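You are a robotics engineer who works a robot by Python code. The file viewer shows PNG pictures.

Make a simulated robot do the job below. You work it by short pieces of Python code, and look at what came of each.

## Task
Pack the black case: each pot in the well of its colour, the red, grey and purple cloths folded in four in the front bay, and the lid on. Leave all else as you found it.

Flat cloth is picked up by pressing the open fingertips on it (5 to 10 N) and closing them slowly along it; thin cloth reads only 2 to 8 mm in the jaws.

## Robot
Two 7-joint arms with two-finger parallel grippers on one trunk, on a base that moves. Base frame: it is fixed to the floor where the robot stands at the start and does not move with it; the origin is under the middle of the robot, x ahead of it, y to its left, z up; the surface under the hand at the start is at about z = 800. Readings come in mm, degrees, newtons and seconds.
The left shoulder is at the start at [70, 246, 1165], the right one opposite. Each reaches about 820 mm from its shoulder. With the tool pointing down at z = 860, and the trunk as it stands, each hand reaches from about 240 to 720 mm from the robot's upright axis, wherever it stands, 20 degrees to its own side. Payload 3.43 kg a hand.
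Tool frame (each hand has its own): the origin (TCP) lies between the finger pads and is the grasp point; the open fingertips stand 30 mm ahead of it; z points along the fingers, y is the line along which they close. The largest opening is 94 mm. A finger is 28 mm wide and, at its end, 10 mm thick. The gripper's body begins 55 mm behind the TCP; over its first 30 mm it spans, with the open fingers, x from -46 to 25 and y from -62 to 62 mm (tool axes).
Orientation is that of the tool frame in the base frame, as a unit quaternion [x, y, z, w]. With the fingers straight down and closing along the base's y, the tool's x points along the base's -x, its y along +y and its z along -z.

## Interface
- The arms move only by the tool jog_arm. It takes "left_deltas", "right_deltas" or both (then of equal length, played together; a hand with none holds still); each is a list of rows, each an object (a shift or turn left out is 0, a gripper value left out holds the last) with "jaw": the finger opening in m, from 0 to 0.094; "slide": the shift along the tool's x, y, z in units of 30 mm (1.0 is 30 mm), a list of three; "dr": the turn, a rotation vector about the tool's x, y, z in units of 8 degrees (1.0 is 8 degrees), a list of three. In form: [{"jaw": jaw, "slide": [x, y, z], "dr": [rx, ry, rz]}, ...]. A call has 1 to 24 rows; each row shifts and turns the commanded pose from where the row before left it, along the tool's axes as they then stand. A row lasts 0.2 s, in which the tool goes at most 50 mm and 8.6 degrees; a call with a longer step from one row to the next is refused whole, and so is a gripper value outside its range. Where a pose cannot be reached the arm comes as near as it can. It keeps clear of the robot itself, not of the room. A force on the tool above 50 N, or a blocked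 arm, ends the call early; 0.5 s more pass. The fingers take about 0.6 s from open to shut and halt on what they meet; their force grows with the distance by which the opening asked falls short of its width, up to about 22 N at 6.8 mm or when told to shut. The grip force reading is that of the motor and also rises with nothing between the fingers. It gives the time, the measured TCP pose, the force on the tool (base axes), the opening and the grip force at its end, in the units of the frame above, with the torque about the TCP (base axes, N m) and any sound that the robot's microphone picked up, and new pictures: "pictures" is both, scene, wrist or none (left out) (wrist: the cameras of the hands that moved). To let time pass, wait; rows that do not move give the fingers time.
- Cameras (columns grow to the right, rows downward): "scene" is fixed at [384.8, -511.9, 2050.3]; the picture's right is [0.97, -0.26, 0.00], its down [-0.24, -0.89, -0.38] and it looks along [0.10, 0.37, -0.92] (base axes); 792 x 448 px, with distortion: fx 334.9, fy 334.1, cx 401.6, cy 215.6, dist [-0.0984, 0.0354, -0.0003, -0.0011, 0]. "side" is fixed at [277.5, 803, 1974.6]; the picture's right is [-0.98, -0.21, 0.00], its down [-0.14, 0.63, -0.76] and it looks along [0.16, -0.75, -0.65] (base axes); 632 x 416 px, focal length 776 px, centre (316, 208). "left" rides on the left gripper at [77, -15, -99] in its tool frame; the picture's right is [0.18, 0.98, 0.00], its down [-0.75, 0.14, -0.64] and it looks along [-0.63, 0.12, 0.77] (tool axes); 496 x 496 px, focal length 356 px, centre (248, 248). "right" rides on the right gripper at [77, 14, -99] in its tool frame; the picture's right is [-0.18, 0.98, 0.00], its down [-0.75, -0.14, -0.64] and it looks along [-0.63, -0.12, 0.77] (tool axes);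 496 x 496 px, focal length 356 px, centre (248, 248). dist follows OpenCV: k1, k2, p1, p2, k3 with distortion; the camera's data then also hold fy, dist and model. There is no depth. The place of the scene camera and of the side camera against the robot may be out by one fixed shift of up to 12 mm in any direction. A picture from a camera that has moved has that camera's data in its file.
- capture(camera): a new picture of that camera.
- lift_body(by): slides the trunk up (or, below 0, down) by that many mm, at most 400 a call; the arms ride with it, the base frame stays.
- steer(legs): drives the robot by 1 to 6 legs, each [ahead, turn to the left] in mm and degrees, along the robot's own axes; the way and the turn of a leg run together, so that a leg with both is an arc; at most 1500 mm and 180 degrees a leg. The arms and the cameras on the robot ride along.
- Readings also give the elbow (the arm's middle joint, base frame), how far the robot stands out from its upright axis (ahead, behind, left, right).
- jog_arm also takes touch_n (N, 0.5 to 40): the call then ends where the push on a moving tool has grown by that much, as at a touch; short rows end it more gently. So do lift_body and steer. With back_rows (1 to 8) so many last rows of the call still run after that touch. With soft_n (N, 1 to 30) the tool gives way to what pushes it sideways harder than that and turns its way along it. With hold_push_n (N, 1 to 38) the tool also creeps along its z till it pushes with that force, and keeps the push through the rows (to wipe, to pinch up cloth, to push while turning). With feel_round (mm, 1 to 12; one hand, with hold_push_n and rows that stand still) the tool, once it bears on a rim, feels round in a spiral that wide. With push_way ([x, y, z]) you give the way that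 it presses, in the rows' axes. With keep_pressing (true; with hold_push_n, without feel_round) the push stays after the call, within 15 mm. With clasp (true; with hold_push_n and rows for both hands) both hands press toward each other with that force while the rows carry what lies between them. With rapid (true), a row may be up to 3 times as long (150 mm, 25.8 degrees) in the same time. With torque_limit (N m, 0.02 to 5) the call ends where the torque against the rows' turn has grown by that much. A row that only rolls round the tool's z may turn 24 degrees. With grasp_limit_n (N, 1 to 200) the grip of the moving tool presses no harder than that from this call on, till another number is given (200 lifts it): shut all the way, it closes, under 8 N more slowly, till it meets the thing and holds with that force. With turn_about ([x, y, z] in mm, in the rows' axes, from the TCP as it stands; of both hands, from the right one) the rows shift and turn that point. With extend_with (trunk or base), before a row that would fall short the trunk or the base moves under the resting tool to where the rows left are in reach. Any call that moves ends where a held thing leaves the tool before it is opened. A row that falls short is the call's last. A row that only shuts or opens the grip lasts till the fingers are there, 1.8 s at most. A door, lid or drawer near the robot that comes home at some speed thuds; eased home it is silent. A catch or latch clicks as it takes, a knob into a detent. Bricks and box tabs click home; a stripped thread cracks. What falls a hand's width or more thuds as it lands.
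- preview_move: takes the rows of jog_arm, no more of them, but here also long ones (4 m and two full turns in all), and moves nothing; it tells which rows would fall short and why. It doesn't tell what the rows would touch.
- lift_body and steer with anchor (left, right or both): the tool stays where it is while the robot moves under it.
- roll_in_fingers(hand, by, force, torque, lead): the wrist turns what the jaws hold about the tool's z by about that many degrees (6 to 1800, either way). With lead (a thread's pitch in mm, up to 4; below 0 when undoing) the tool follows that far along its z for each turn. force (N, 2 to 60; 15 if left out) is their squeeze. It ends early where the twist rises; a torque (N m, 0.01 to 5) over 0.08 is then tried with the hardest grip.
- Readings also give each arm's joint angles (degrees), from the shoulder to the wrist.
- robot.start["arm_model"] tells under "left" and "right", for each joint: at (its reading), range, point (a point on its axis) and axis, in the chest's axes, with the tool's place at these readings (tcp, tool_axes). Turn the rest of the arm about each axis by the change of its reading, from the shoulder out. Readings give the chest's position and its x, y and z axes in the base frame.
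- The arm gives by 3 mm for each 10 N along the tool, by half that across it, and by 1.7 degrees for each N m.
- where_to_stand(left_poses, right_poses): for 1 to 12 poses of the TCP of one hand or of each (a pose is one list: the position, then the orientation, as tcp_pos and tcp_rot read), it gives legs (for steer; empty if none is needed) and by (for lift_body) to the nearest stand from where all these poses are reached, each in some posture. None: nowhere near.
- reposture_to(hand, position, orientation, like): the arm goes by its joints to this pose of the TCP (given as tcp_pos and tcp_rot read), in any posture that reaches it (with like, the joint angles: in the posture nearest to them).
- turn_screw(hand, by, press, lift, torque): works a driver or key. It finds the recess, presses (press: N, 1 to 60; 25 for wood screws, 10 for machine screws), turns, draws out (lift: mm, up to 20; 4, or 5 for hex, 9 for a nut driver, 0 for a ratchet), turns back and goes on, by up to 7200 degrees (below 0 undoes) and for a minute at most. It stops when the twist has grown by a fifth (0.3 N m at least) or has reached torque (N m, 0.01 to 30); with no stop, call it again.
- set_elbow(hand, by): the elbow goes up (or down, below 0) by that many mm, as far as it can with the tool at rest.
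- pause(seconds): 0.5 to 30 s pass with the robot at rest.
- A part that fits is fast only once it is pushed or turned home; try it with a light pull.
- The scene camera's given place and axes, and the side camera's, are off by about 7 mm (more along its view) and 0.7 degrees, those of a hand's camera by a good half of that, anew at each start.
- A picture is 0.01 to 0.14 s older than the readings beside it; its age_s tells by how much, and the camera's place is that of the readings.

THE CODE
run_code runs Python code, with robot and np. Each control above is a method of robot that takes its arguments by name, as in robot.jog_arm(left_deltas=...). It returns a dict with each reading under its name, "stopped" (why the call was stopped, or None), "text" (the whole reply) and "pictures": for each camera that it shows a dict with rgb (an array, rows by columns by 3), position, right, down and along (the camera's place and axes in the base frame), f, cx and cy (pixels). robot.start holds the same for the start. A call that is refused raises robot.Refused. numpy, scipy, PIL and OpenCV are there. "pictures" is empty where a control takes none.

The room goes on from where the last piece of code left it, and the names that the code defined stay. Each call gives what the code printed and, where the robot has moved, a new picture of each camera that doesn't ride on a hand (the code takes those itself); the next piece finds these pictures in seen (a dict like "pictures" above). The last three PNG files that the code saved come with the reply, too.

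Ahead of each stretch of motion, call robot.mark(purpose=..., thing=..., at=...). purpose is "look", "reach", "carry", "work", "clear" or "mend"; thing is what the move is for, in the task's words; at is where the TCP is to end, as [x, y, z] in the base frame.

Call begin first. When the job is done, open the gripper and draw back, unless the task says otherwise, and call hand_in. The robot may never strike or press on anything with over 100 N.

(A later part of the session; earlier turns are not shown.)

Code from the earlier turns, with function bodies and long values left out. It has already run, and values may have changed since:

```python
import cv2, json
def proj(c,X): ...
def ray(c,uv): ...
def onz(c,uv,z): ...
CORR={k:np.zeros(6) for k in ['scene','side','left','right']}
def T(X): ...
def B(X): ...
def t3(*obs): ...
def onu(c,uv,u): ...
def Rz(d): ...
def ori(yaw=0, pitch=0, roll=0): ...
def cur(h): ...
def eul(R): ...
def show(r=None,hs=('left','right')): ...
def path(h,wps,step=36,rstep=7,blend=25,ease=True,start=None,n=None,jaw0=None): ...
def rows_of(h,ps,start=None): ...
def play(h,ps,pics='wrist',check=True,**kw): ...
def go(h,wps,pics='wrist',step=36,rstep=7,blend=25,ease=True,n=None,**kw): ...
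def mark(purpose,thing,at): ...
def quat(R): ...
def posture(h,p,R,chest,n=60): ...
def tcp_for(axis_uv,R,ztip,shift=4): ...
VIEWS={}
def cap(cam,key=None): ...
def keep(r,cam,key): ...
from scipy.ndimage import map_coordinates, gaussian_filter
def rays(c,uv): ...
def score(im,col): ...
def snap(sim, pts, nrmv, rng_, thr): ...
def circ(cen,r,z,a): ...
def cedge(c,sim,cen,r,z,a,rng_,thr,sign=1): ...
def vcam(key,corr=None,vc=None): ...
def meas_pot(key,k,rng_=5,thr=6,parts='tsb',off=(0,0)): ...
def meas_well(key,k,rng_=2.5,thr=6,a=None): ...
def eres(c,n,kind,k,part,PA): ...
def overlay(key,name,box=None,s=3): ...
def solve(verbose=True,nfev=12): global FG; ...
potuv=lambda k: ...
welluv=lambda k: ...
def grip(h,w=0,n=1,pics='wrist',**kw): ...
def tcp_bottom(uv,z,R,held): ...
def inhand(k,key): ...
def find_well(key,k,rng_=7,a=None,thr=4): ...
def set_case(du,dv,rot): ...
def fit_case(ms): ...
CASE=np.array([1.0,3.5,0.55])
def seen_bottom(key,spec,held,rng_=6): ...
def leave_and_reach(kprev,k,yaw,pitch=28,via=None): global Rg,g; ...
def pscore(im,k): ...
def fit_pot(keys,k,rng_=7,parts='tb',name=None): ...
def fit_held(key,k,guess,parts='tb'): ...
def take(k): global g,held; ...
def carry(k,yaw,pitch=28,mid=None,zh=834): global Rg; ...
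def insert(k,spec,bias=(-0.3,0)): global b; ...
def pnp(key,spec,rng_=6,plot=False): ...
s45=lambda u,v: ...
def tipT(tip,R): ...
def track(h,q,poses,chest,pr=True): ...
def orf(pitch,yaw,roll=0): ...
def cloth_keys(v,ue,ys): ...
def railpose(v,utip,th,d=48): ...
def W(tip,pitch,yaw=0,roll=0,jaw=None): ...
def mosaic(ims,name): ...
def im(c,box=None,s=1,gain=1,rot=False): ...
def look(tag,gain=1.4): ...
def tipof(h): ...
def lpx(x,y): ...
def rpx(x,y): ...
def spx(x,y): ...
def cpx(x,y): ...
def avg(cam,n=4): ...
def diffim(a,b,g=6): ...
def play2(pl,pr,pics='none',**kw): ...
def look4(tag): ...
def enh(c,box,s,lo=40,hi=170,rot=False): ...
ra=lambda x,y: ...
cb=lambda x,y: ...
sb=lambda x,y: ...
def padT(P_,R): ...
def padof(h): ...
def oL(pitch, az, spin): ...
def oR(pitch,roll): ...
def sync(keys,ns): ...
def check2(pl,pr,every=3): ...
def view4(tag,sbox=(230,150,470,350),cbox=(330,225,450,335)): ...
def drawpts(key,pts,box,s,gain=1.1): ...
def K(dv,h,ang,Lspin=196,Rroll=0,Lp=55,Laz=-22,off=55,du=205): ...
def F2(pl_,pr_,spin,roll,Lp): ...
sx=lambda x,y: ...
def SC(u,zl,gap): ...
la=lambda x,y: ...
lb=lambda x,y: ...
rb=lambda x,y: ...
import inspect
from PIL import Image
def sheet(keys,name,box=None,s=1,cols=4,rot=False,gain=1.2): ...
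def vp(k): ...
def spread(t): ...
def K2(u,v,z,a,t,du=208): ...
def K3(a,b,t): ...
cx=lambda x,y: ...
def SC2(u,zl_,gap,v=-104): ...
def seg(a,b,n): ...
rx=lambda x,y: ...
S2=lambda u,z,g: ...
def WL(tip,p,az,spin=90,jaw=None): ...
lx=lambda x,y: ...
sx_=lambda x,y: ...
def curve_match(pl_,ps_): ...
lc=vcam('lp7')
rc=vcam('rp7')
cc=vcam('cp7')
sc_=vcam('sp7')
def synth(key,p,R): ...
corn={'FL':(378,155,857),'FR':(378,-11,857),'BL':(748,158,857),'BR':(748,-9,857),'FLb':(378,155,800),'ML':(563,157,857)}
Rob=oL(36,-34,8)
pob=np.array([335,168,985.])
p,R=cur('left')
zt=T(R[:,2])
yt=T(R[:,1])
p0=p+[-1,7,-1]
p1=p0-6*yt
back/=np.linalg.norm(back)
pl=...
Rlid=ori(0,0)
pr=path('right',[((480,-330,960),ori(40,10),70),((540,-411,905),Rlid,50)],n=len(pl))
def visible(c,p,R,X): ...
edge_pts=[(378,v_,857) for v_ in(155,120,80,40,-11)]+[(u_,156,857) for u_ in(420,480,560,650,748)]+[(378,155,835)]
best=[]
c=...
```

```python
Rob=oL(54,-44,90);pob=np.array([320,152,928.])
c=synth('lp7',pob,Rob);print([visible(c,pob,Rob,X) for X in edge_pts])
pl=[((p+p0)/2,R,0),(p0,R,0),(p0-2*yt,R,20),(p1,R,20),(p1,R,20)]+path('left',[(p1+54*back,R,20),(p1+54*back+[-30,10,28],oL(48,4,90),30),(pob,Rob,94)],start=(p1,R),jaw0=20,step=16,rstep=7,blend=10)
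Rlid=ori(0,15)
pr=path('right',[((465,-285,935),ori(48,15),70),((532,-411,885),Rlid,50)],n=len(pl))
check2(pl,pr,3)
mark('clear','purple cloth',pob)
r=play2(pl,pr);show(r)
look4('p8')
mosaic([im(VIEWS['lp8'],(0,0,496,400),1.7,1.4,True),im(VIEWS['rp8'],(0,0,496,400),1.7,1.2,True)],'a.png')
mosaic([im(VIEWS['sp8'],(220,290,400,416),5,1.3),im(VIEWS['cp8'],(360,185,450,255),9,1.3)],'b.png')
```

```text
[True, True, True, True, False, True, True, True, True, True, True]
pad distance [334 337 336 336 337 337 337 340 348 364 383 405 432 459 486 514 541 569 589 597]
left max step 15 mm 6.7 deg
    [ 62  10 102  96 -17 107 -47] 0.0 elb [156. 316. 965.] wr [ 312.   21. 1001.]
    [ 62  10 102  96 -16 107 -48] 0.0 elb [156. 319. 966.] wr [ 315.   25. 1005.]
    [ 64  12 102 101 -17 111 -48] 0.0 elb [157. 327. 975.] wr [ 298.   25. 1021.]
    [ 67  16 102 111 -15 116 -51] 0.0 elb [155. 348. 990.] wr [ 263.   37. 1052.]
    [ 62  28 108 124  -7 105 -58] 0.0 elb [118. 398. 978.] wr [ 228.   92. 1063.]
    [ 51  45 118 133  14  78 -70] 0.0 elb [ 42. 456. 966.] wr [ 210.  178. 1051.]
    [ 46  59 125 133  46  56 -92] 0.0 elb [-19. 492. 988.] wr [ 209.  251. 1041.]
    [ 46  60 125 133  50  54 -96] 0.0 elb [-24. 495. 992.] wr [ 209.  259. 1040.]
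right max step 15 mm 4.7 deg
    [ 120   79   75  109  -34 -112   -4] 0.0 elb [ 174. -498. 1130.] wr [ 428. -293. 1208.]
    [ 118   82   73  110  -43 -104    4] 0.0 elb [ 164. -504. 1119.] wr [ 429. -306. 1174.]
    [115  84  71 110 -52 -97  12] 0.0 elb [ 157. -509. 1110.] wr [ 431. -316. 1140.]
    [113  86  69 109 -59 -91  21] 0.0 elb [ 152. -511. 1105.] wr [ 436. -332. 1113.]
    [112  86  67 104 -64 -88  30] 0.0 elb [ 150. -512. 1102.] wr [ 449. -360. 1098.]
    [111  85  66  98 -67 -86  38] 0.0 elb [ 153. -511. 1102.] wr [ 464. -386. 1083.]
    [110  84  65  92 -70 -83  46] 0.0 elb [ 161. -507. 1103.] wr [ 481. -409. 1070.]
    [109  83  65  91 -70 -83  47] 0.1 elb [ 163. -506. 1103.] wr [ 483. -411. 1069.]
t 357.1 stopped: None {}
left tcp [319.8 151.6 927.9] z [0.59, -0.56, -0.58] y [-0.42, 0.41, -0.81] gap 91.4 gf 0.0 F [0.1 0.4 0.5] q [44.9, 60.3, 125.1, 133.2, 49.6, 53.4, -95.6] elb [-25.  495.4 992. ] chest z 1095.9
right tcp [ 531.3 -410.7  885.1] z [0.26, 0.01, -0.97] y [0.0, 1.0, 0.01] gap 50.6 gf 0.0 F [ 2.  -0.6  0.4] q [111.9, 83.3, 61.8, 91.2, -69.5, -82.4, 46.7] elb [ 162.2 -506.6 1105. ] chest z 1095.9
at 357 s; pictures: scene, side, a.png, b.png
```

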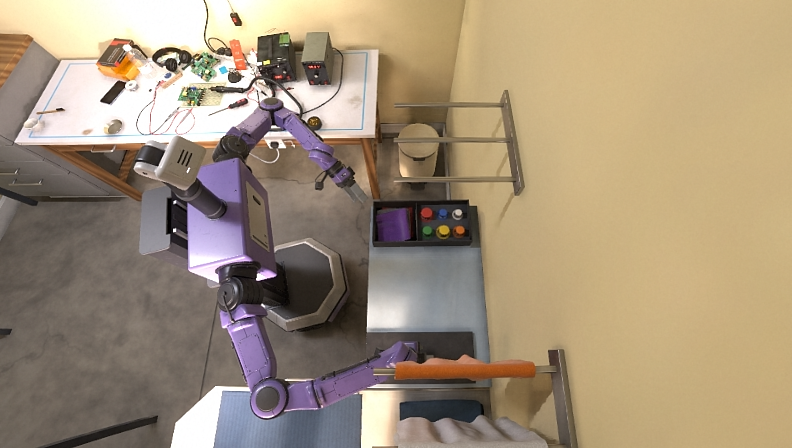

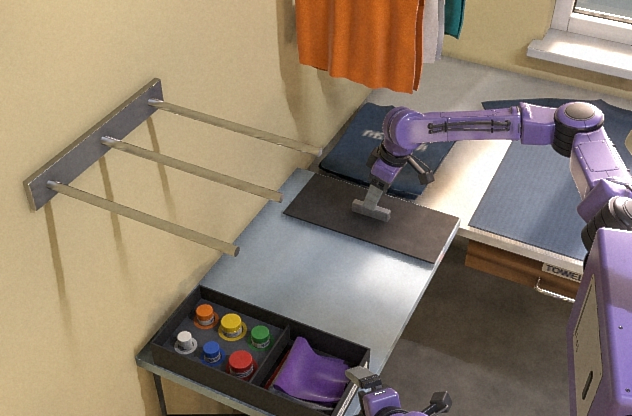

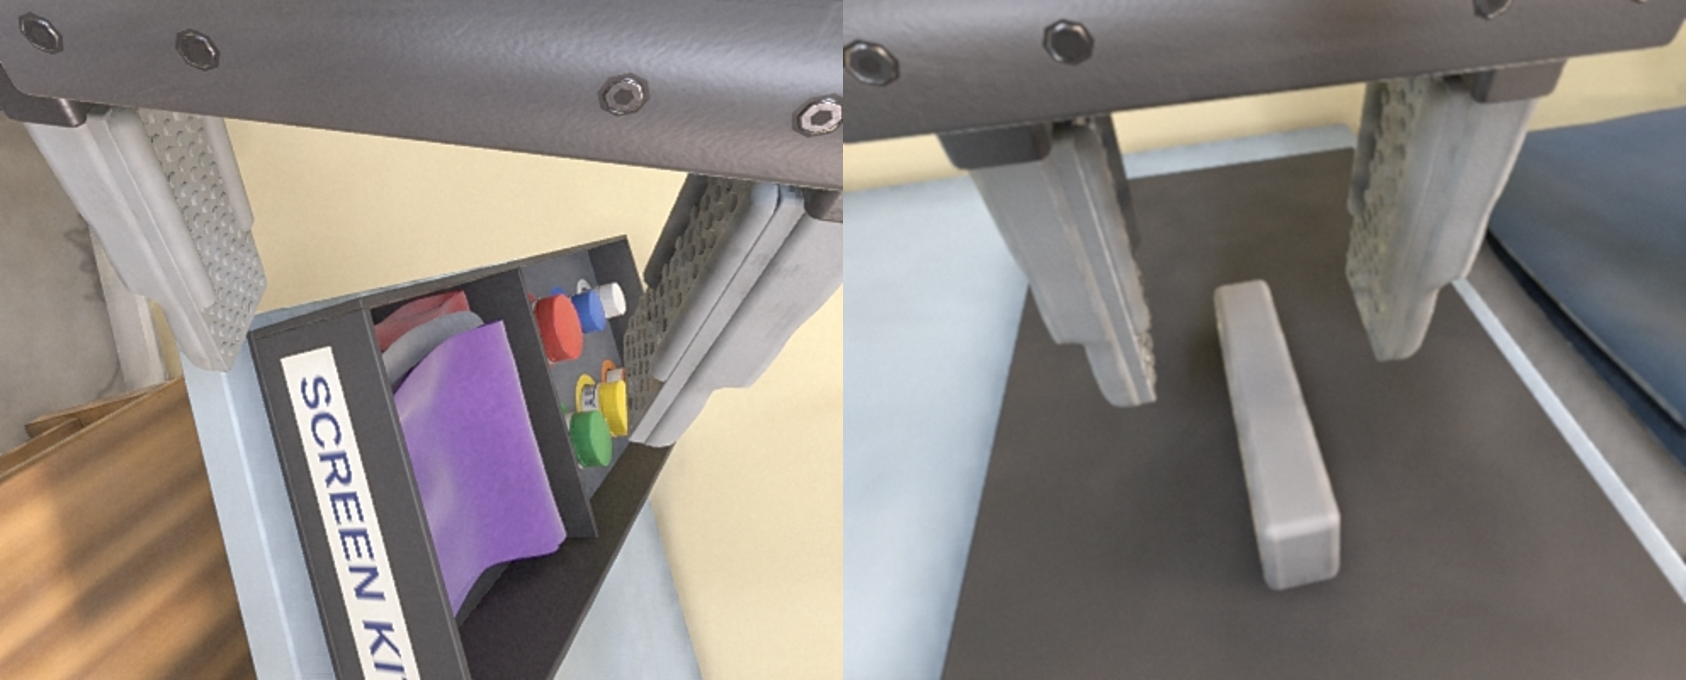

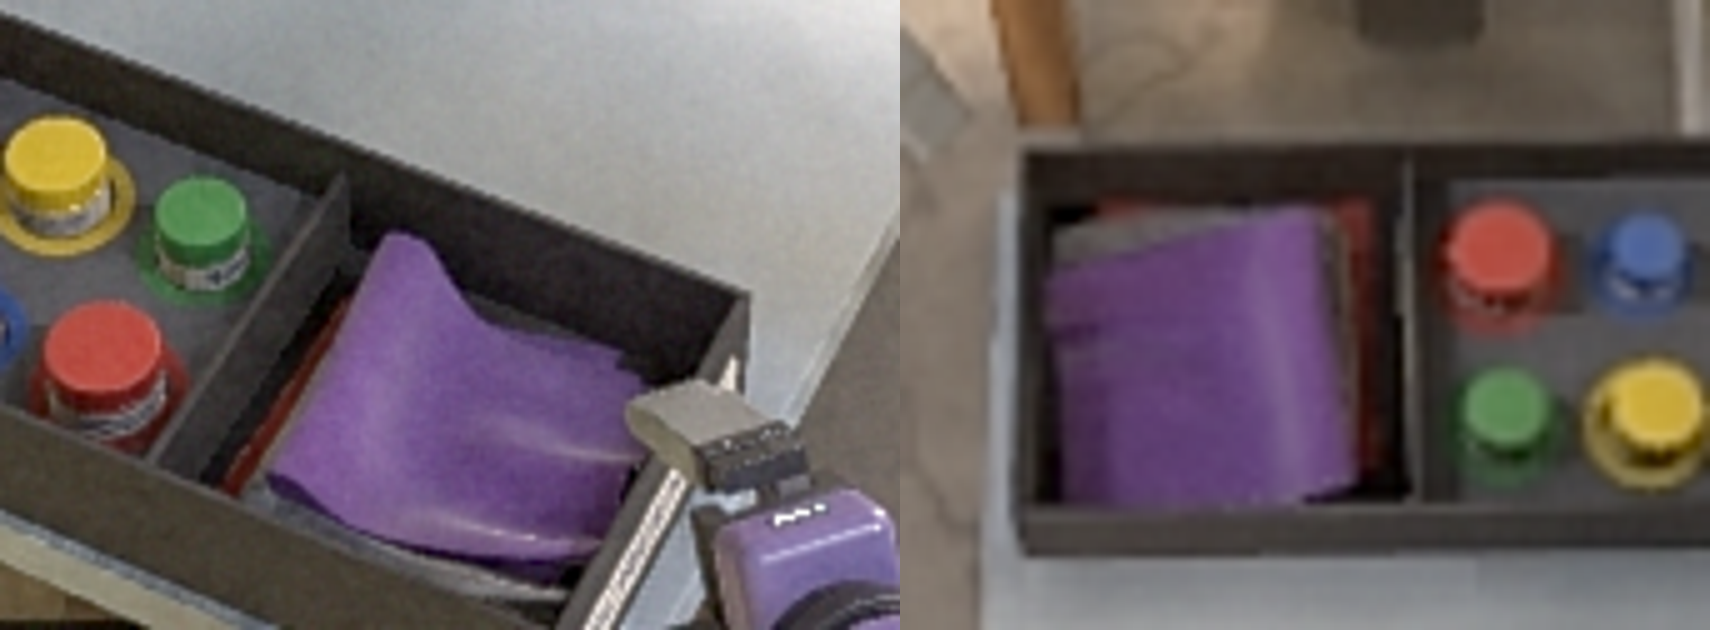

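```python
look4('p9')
cc=vcam('cp9')
for z_ in(700,800,900): print('bench edge',T(onz(cc,(270,139),z_)).round(),'supply',T(onz(cc,(277,80),z_+100)).round())
mosaic([im(VIEWS['cp7'],(170,20,390,170),3.8,1.0),im(VIEWS['cp9'],(170,20,390,170),3.8,1.0)],'b.png')
mosaic([im(VIEWS['lp9'],(130,0,330,270),3.6,1.5,True),im(VIEWS['sp9'],(260,320,380,416),7,1.4)],'a.png')
```

```text
bench edge [-155.  568.  700.] supply [-129.  851.  800.]
bench edge [-106.  496.  800.] supply [-78. 750. 900.]
bench edge [-56. 424. 900.] supply [ -27.  649. 1000.]
at 357 s; pictures: b.png, a.png
```

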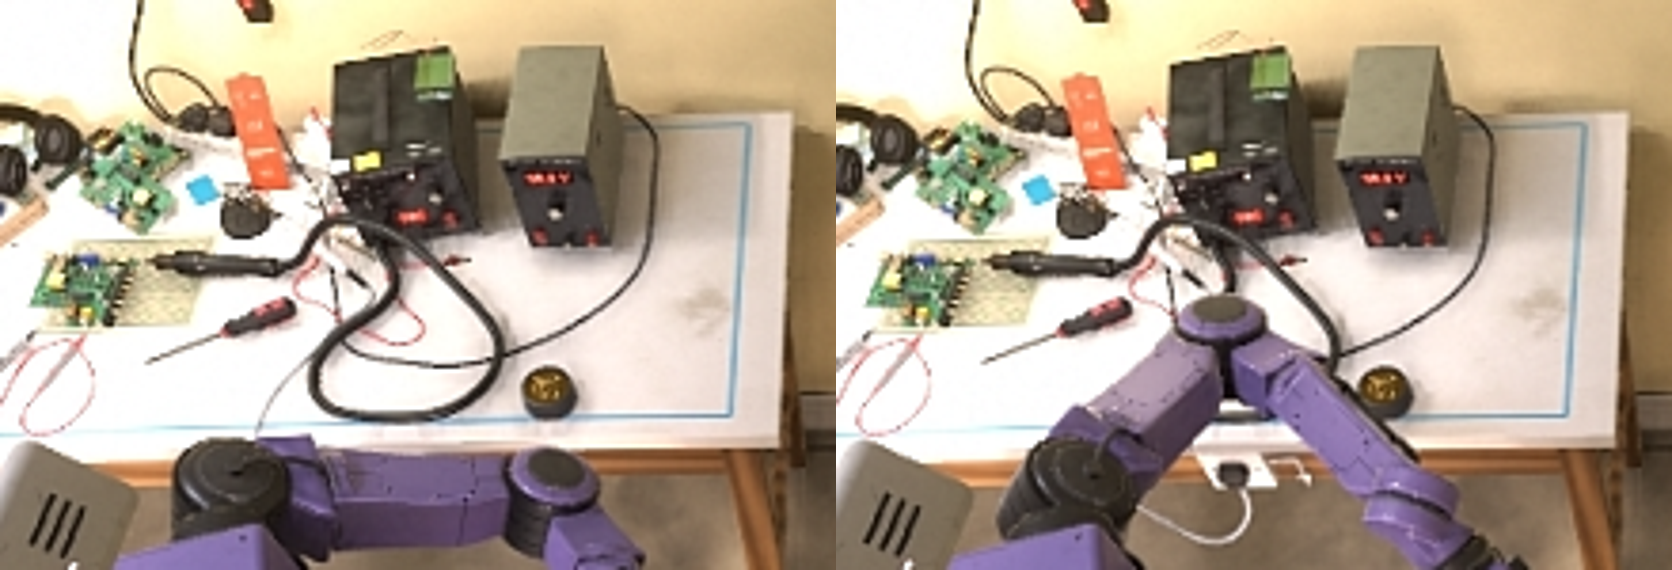

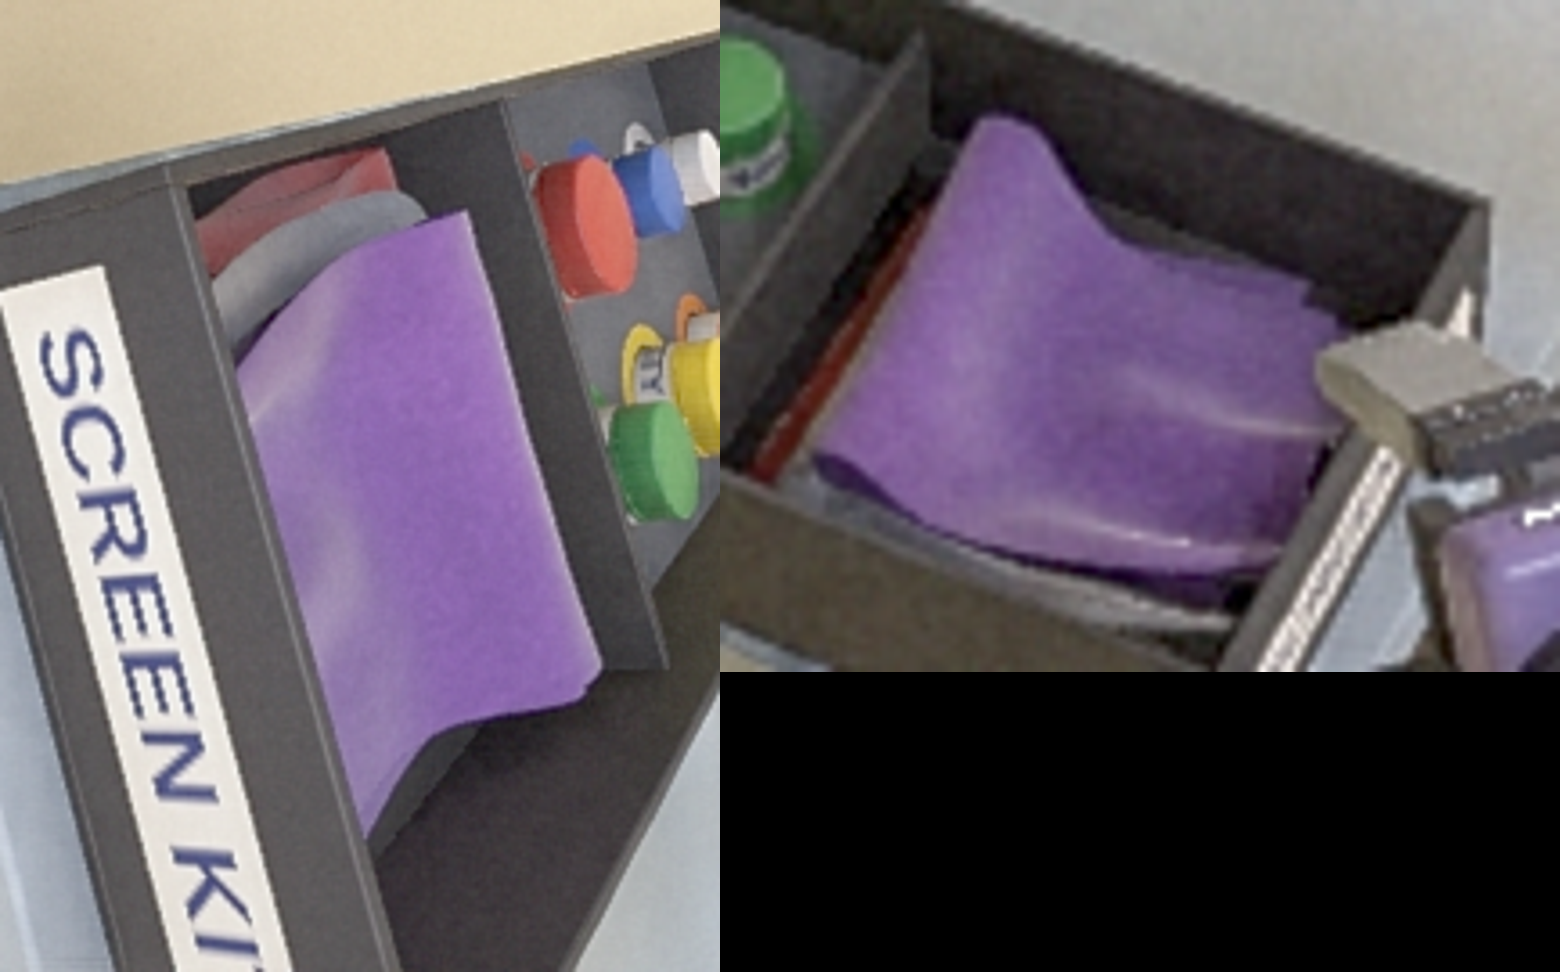

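```python
lc=vcam('lp9');sc_=vcam('sp9');cc=vcam('cp9');rc=vcam('rp9')
lx=lambda x,y:(330-x/3.6-.5,270-y/3.6-.5); sx_=lambda x,y:(260+(x-720)/7-.5,320+y/7-.5); cx=lambda x,y:(360+(x-900)/9-.5,185+y/9-.5)
print('bight fold',t3((lc,lx(468,212)),(sc_,sx_(820,452)),(cc,cx(1310,207))))
print('bight free',t3((lc,lx(602,665)),(sc_,sx_(990,118)),(cc,cx(1355,482))))
print('head fold corner',t3((sc_,sx_(1283,550)),(cc,cx(1048,275))))
print('ridge',t3((sc_,sx_(1330,432)),(cc,cx(1055,335))))
print('A',t3((sc_,sx_(1342,322)),(cc,cx(1066,495))),'D',T(onz(sc_,sx_(1310,285),820)))
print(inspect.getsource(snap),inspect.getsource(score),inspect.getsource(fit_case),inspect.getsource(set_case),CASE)
print({k:np.round(v,2) for k,v in CORR.items()})
```

```text
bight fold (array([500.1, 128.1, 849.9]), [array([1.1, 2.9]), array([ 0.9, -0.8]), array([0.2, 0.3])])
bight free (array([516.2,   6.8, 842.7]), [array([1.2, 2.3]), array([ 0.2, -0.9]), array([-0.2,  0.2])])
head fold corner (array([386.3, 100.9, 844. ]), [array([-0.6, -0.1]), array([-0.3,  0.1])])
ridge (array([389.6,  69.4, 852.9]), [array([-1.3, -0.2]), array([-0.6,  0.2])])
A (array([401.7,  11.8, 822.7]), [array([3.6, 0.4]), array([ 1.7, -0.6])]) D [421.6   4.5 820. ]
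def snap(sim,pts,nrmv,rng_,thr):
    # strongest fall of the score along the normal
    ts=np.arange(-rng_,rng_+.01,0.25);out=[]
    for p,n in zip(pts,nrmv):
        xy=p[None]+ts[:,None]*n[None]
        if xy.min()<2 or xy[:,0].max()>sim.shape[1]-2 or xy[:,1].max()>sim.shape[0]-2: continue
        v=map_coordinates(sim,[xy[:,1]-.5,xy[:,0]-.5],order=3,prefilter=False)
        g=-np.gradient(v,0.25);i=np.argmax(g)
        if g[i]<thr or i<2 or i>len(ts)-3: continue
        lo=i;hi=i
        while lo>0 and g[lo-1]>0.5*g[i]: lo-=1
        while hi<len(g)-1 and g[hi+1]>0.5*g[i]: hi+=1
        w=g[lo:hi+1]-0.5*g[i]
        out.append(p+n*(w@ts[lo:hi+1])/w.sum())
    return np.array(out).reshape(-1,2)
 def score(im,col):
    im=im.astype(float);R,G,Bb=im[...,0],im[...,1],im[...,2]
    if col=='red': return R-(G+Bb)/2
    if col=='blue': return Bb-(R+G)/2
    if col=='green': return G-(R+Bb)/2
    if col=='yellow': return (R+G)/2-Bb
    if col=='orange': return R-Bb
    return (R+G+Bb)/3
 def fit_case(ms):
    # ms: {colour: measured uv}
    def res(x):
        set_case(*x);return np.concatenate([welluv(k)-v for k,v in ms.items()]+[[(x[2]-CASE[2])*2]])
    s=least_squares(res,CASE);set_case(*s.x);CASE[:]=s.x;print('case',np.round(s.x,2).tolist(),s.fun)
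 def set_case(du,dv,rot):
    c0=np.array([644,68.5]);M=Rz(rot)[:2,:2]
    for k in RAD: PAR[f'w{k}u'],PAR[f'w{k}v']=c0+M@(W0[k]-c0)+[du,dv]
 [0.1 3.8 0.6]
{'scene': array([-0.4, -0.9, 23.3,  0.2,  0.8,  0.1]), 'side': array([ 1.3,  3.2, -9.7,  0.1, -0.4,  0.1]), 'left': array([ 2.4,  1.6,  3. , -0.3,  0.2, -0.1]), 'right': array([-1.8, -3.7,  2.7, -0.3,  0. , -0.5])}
at 357 s; pictures: none, as the robot has not moved
```

```python
def avgcap(cam,key,n=4):
    a=[cap(cam,key)['rgb'].astype(float) for i in range(n)];VIEWS[key]['rgb']=np.mean(a,0).round().astype(np.uint8);VIEWS[key]['f32']=np.mean(a,0)
for k,cam in zip('lrsc',['left','right','side','scene']): avgcap(cam,k+'q1')
def gray(key,s=0.6):
    a=VIEWS[key].get('f32',VIEWS[key]['rgb']).astype(float);return gaussian_filter(a.mean(2),s)
def edge(key,A_,B_,sign,rng_=4,thr=3,n=40,t0=0,t1=1,ref=None):
    """edge points near the projected segment; sign>0: darker on the side of ref"""
    c=vcam(key);ts=np.linspace(t0,t1,n);X=np.array([B(np.array(A_)*(1-t)+np.array(B_)*t) for t in ts]);q=proj(c,X)
    d=np.gradient(q,axis=0);d/=np.linalg.norm(d,axis=1)[:,None];nr=np.c_[-d[:,1],d[:,0]]
    qr=proj(c,B(ref))[0];nr*=np.sign(np.mean(((qr-q)*nr).sum(1)))
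    return snap(gray(key)*sign,q,nr,rng_,thr)
def boxc(x,z):
    uc,vc,yw,L,Wd=x[:5];M=Rz(yw)[:2,:2]
    f=lambda a,b:np.r_[np.array([uc,vc])+M@[a*L/2,b*Wd/2],z]
    return {'FL':f(-1,1),'FR':f(-1,-1),'BL':f(1,1),'BR':f(1,-1),'C':f(0,0)}
def segres(key,P1,P2,pts):
    c=vcam(key);o=c['position'];n=np.cross(B(P1)-o,B(P2)-o);n/=np.linalg.norm(n)
    return np.array([ray(c,p_)@n/np.linalg.norm(ray(c,p_)) for p_ in pts])*c['f']
def ov(key,segs,ptsl,box,s,gain=1.3,rot=False):
    c=vcam(key);i=np.array(im(VIEWS[key],box,s,gain))
    for a,b in segs:
        q=(proj(c,np.array([B(np.array(a)*(1-t)+np.array(b)*t) for t in np.linspace(0,1,30)]))-box[:2])*s
        for j in range(0,29,2): cv2.line(i,tuple((q[j]*16).astype(int)),tuple((q[j+1]*16).astype(int)),(0,255,0),1,cv2.LINE_AA,4)
    for pts_ in ptsl:
        for q in pts_: cv2.circle(i,tuple(((q-box[:2])*s).astype(int)),1,(255,0,0),-1)
    o=Image.fromarray(i);return o.rotate(180) if rot else o
xl=[546.3,-412,0,368.5,166];bl=boxc(xl,809.5);xc=[563,72,0.55,370,166];bc=boxc(xc,856.5)
E4=[('FL','BL'),('BL','BR'),('BR','FR'),('FR','FL')]
bh=boxc([547,-411.3,0,88,15],835)
mosaic([ov('rq1',[(bl[a],bl[b]) for a,b in E4[:3]]+[(bh[a],bh[b]) for a,b in E4],[],(0,0,496,400),1.8,1.2,True),ov('lq1',[(bc[a],bc[b]) for a,b in E4],[],(60,0,400,300),2.5,1.5,True)],'a.png')
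```

```text
at 357 s; pictures: a.png
```

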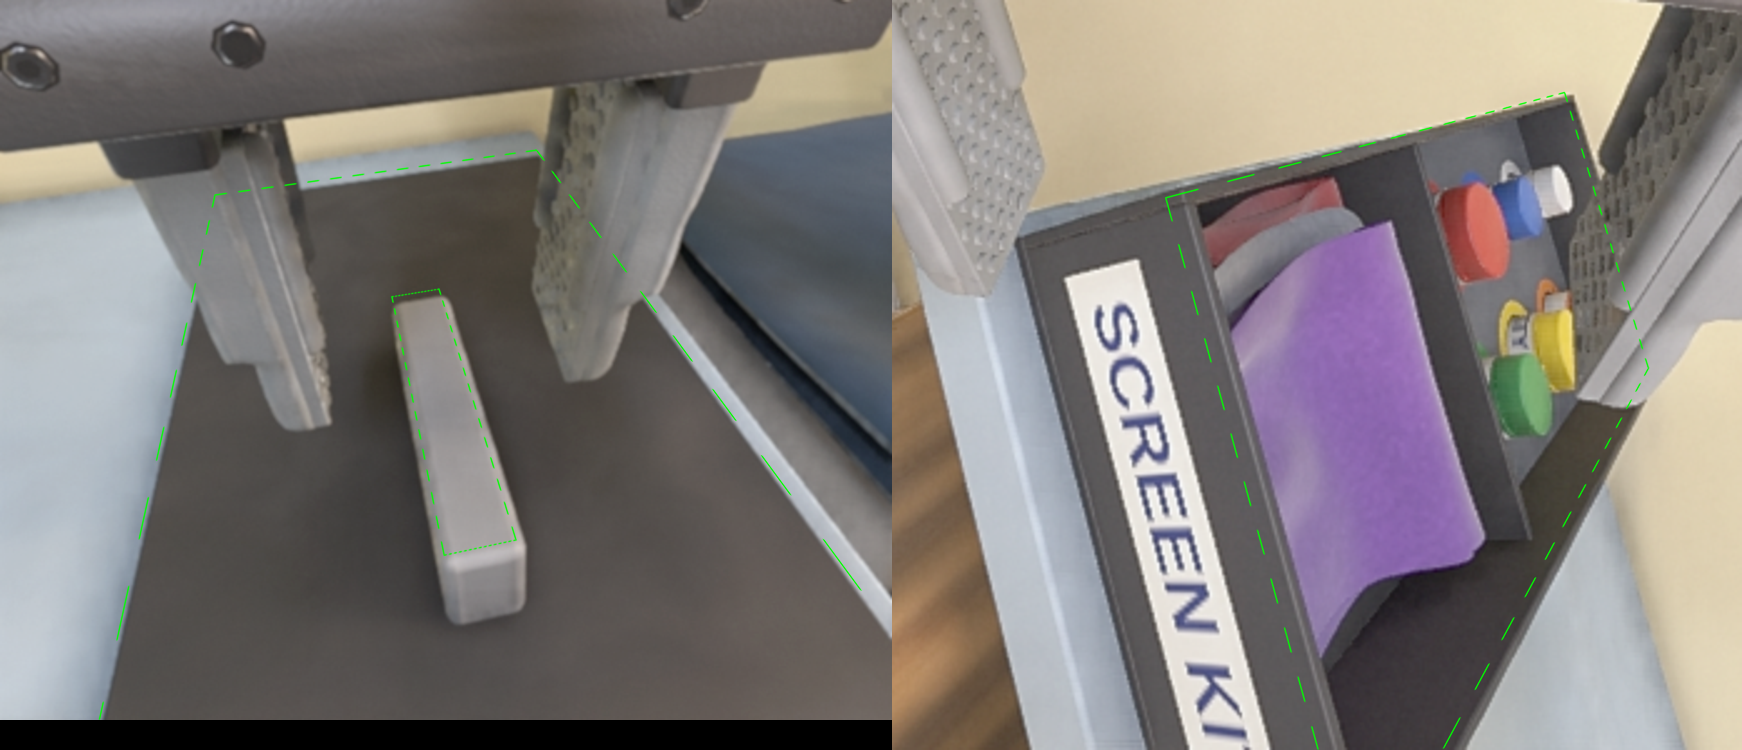

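```python
rc=vcam('rq1');rx=lambda x,y:(496-x/1.8-.5,400-y/1.8-.5)
fb=[T(onz(rc,rx(x,y),809.5)) for x,y in[(447,623),(524,610)]];print('front bottom',fb)
uf=np.mean([f[0] for f in fb]);ft=[onu(rc,rx(x,y),uf) for x,y in[(443,558),(524,544)]];print('front top',ft)
zt_=np.mean([f[2] for f in ft]);bk=[T(onz(rc,rx(x,y),zt_)) for x,y in[(392,302),(449,294)]];print('back top',bk)
hc=np.mean(ft+bk,0);print('handle centre',hc,'yaw',np.degrees(np.arctan2(np.mean(bk,0)[1]-np.mean(ft,0)[1],np.mean(bk,0)[0]-np.mean(ft,0)[0])))
for x,y in[(535,157),(303,189)]: print('far edge',T(onz(rc,rx(x,y),809.5)))
for x,y in[(197,310),(104,718),(643,300),(890,635)]: print('side edge',T(onz(rc,rx(x,y),809.5)))
```

```text
front bottom [array([ 502.1, -402.6,  809.5]), array([ 501.1, -420.2,  809.5])]
front top [array([ 501.6, -403.3,  836.4]), array([ 501.6, -420. ,  835.2])]
back top [array([ 587.1, -403.3,  835.8]), array([ 586.5, -421. ,  835.8])]
handle centre [ 544.2 -411.9  835.8] yaw -0.35348037906248014
far edge [ 722.6 -491.5  809.5]
far edge [ 723.3 -372.2  809.5]
side edge [ 635.8 -331.7  809.5]
side edge [ 498.6 -329.8  809.5]
side edge [ 598.3 -493.4  809.5]
side edge [ 479.4 -494.1  809.5]
at 357 s; pictures: none, as the robot has not moved
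```

```python
gl=tipT((547,-412,818.5),Rlid)
mark('reach','lid',gl)
r=go('right',[(gl,Rlid,30)],'none',step=16)
avgcap('right','rq2a',3)
r=grip('right',0,1,'none');show(r,['right']);print(r.get('right_mean force'),r['right_wrist_torque'])
F_lid0=np.array(r.get('right_mean force',r['right_wrist_force']));T_lid0=np.array(r['right_wrist_torque'])
for k,cam in zip('rsc',['right','side','scene']): avgcap(cam,k+'q2')
mosaic([im(VIEWS['rq2'],(0,0,496,400),1.9,1.2,True),im(VIEWS['sq2'],(270,150,480,280),4,1.2)],'a.png')
```

```text
t 358.9 stopped: None {}
right tcp [ 539.  -412.1  847.4] z [0.26, -0.0, -0.97] y [0.0, 1.0, -0.0] gap 17.5 gf 21.9 F [ 1.  -0.3  1.4] q [108.2, 80.4, 58.9, 88.0, -71.7, -74.5, 43.8] elb [ 174.6 -499.3 1104. ] chest z 1095.9
[0.95, -0.23, 1.29] [0.13, 0.19, 0.01]
at 359 s; pictures: scene, side, a.png
```

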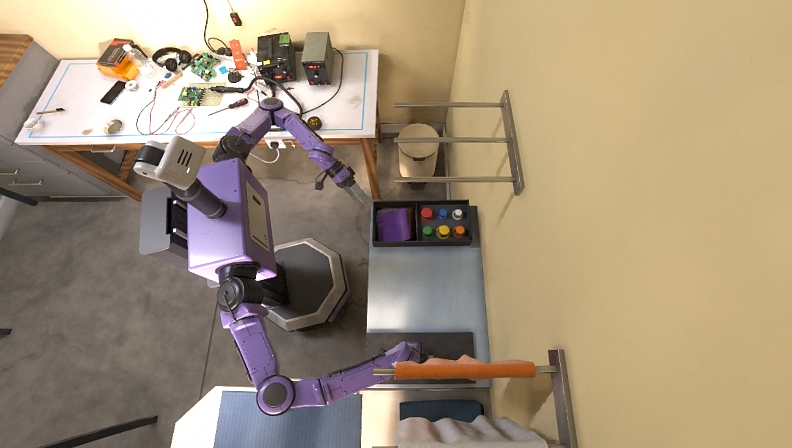

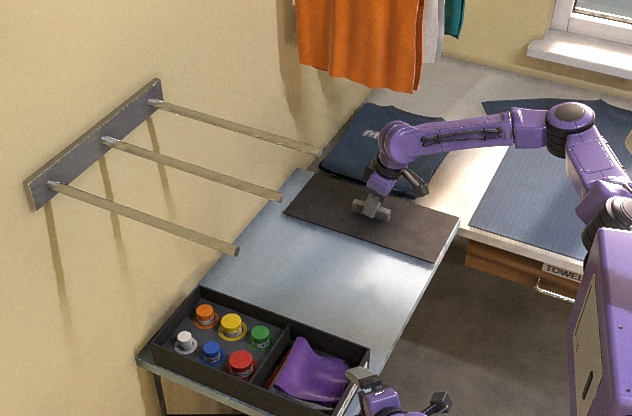

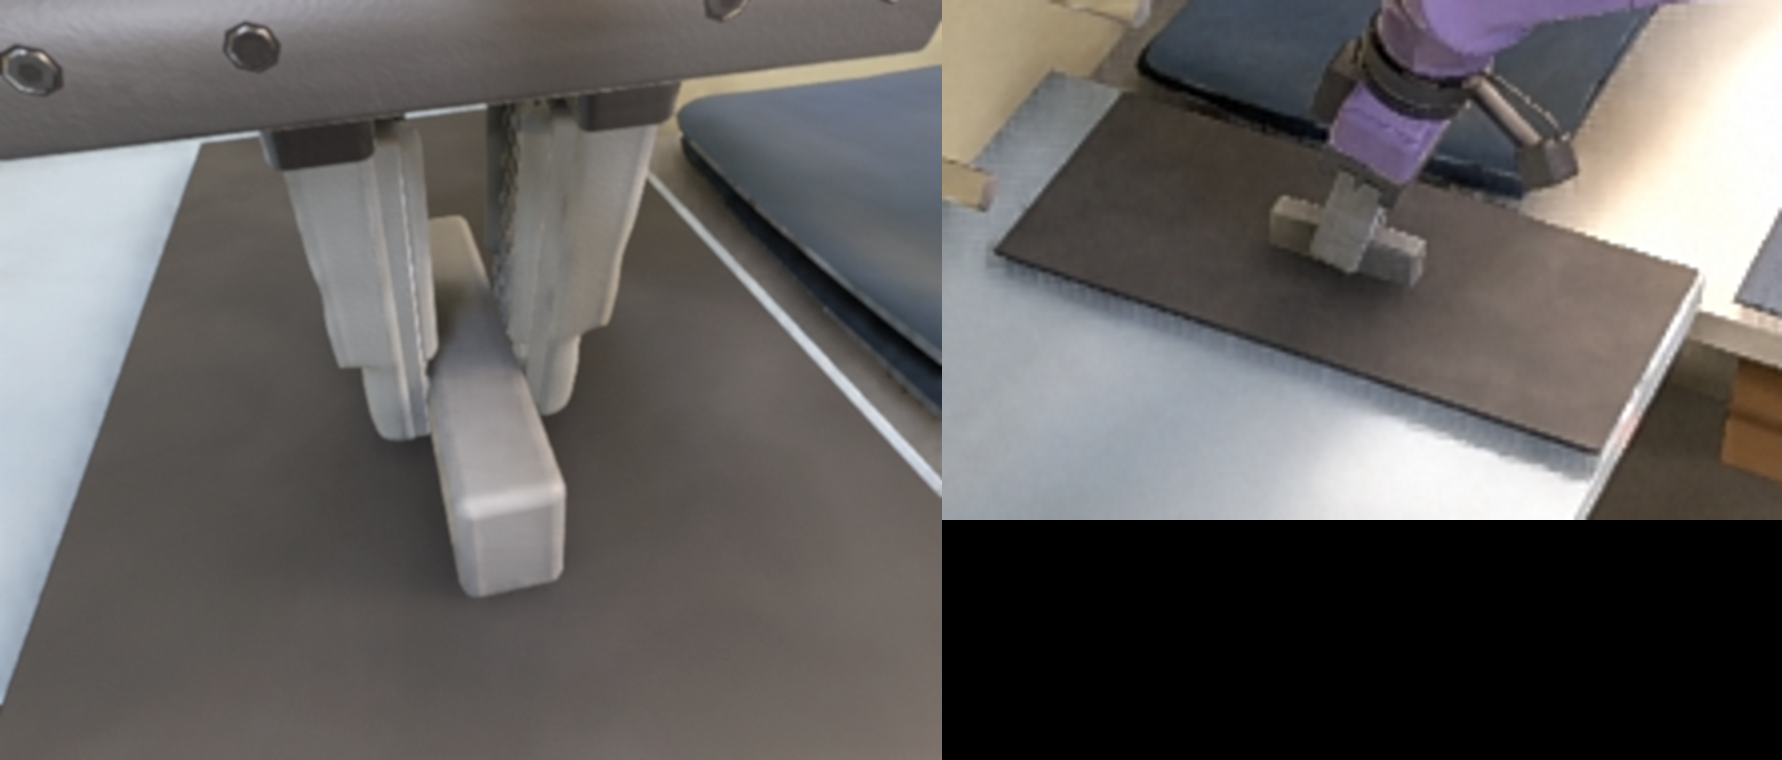

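```python
ZT=799.5
def cpt(x,obj,nm,lev):
    if obj=='case': return boxc(x[0:5],x[5] if lev=='t' else ZT)[nm]
    return boxc(x[6:11],x[11] if lev=='t' else x[11]-3)[nm]
x0=np.array([564,72,0.55,370,166,857, 545,-412,-0.2,366,165,809.5])
SPEC=[('sq2','case','FR','BR','t',0.1,0.95),('sq2','case','BR','BL','t',0.05,0.9),('sq2','case','FL','BL','b',0.35,0.95),
('sp4','lid','BL','BR','t',0.05,0.9),('sp4','lid','FL','FR','t',0.1,0.9),('sp4','lid','FR','BR','t',0.03,0.2),('sq2','lid','FL','BL','b',0.05,0.95),
('sh7','case','FR','FL','b',0.1,0.8),
('cq2','case','FL','BL','t',0.1,0.6),('cq2','case','FR','BR','b',0.05,0.9),('cq2','case','FL','FR','t',0.1,0.9),
('cp4','lid','FL','BL','t',0.1,0.9),('cp4','lid','BL','BR','t',0.05,0.55),
('lq1','case','FL','FR','b',0.03,0.75),('lq1','case','FL','BL','t',0.55,0.97),('lq1','case','BL','BR','t',0.03,0.2),('lq1','case','FR','BR','t',0.12,0.55),('lq1','case','FL','BL','b',0.02,0.3),
('lh22','case','FL','FR','b',0.05,0.7),('lh22','case','FL','BL','t',0.05,0.95),('lh22','case','BL','BR','t',0.05,0.9),
('lp4','case','FL','BL','t',0.55,0.97),('lp4','case','BL','BR','t',0.03,0.6),
('lh9','case','FR','BR','b',0.02,0.25),('lh9','case','FR','FL','b',0.03,0.25),
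('lh13','case','FR','BR','b',0.3,0.9),('lh13','case','FR','BR','t',0.3,0.9),
('rh15','case','FR','BR','b',0.02,0.55),('rh15','case','FL','BL','t',0.02,0.7),
('rh7','case','FR','BR','b',0.02,0.4),('rh7','lid','FL','BL','b',0.05,0.6),
('rh2','case','FR','BR','b',0.35,0.8),('rh2','case','FL','BL','t',0.55,0.7),
('rh3','case','FR','BR','b',0.3,0.95),
('rq1','lid','FL','BL','t',0.38,0.7),('rq1','lid','FR','BR','t',0.35,0.6),('rq1','lid','BL','BR','t',0.33,0.95),
('rq2','lid','FL','BL','t',0.45,0.97),('rq2','lid','FR','BR','t',0.45,0.8),('rq2','lid','BL','BR','t',0.02,0.13),('rq2','lid','BL','BR','t',0.42,0.62),
]
def collect(x,rng_):
    M=[]
    for key,obj,a,b,lev,t0,t1 in SPEC:
        pts_=edge(key,cpt(x,obj,a,lev),cpt(x,obj,b,lev),1,rng_ if key[0] in'lr' else min(rng_,2.5),3,24,t0,t1,cpt(x,obj,'C',lev))
        M.append(pts_)
    return M
M=collect(x0,8)
def showfit(x,M,keys,name,s=1.2):
    ims=[]
    for key in keys:
        idx=[i for i,sp in enumerate(SPEC) if sp[0]==key]
        segs=[(cpt(x,SPEC[i][1],SPEC[i][2],SPEC[i][4]),cpt(x,SPEC[i][1],SPEC[i][3],SPEC[i][4])) for i in idx]
        if key[0] in'lr': ims.append(ov(key,[],[M[i] for i in idx],(0,0,496,400),s,1.3,True))
        elif key[0]=='s': ims.append(ov(key,[],[M[i] for i in idx],(130,150,460,416),s*1.5,1.3))
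        else: ims.append(ov(key,[],[M[i] for i in idx],(300,190,548,390),s*2,1.3))
    w=max(i.width for i in ims);h=max(i.height for i in ims);o=Image.new('RGB',(w*3,h*((len(ims)+2)//3)))
    for i,a in enumerate(ims): o.paste(a,(w*(i%3),h*(i//3)))
    o.save(name)
showfit(x0,M,['sq2','sp4','sh7','cq2','cp4','lq1'],'a.png');showfit(x0,M,['lh22','lp4','lh9','lh13','rh15','rh7'],'b.png');showfit(x0,M,['rh2','rh3','rq1','rq2'],'c.png')
print([len(m) for m in M])
```

```text
[24, 24, 24, 24, 24, 24, 24, 2, 24, 24, 24, 24, 22, 24, 24, 24, 22, 20, 18, 24, 23, 22, 19, 14, 24, 10, 24, 24, 24, 24, 24, 24, 24, 24, 24, 24, 24, 24, 24, 24, 24]
at 359 s; pictures: a.png, b.png, c.png
```

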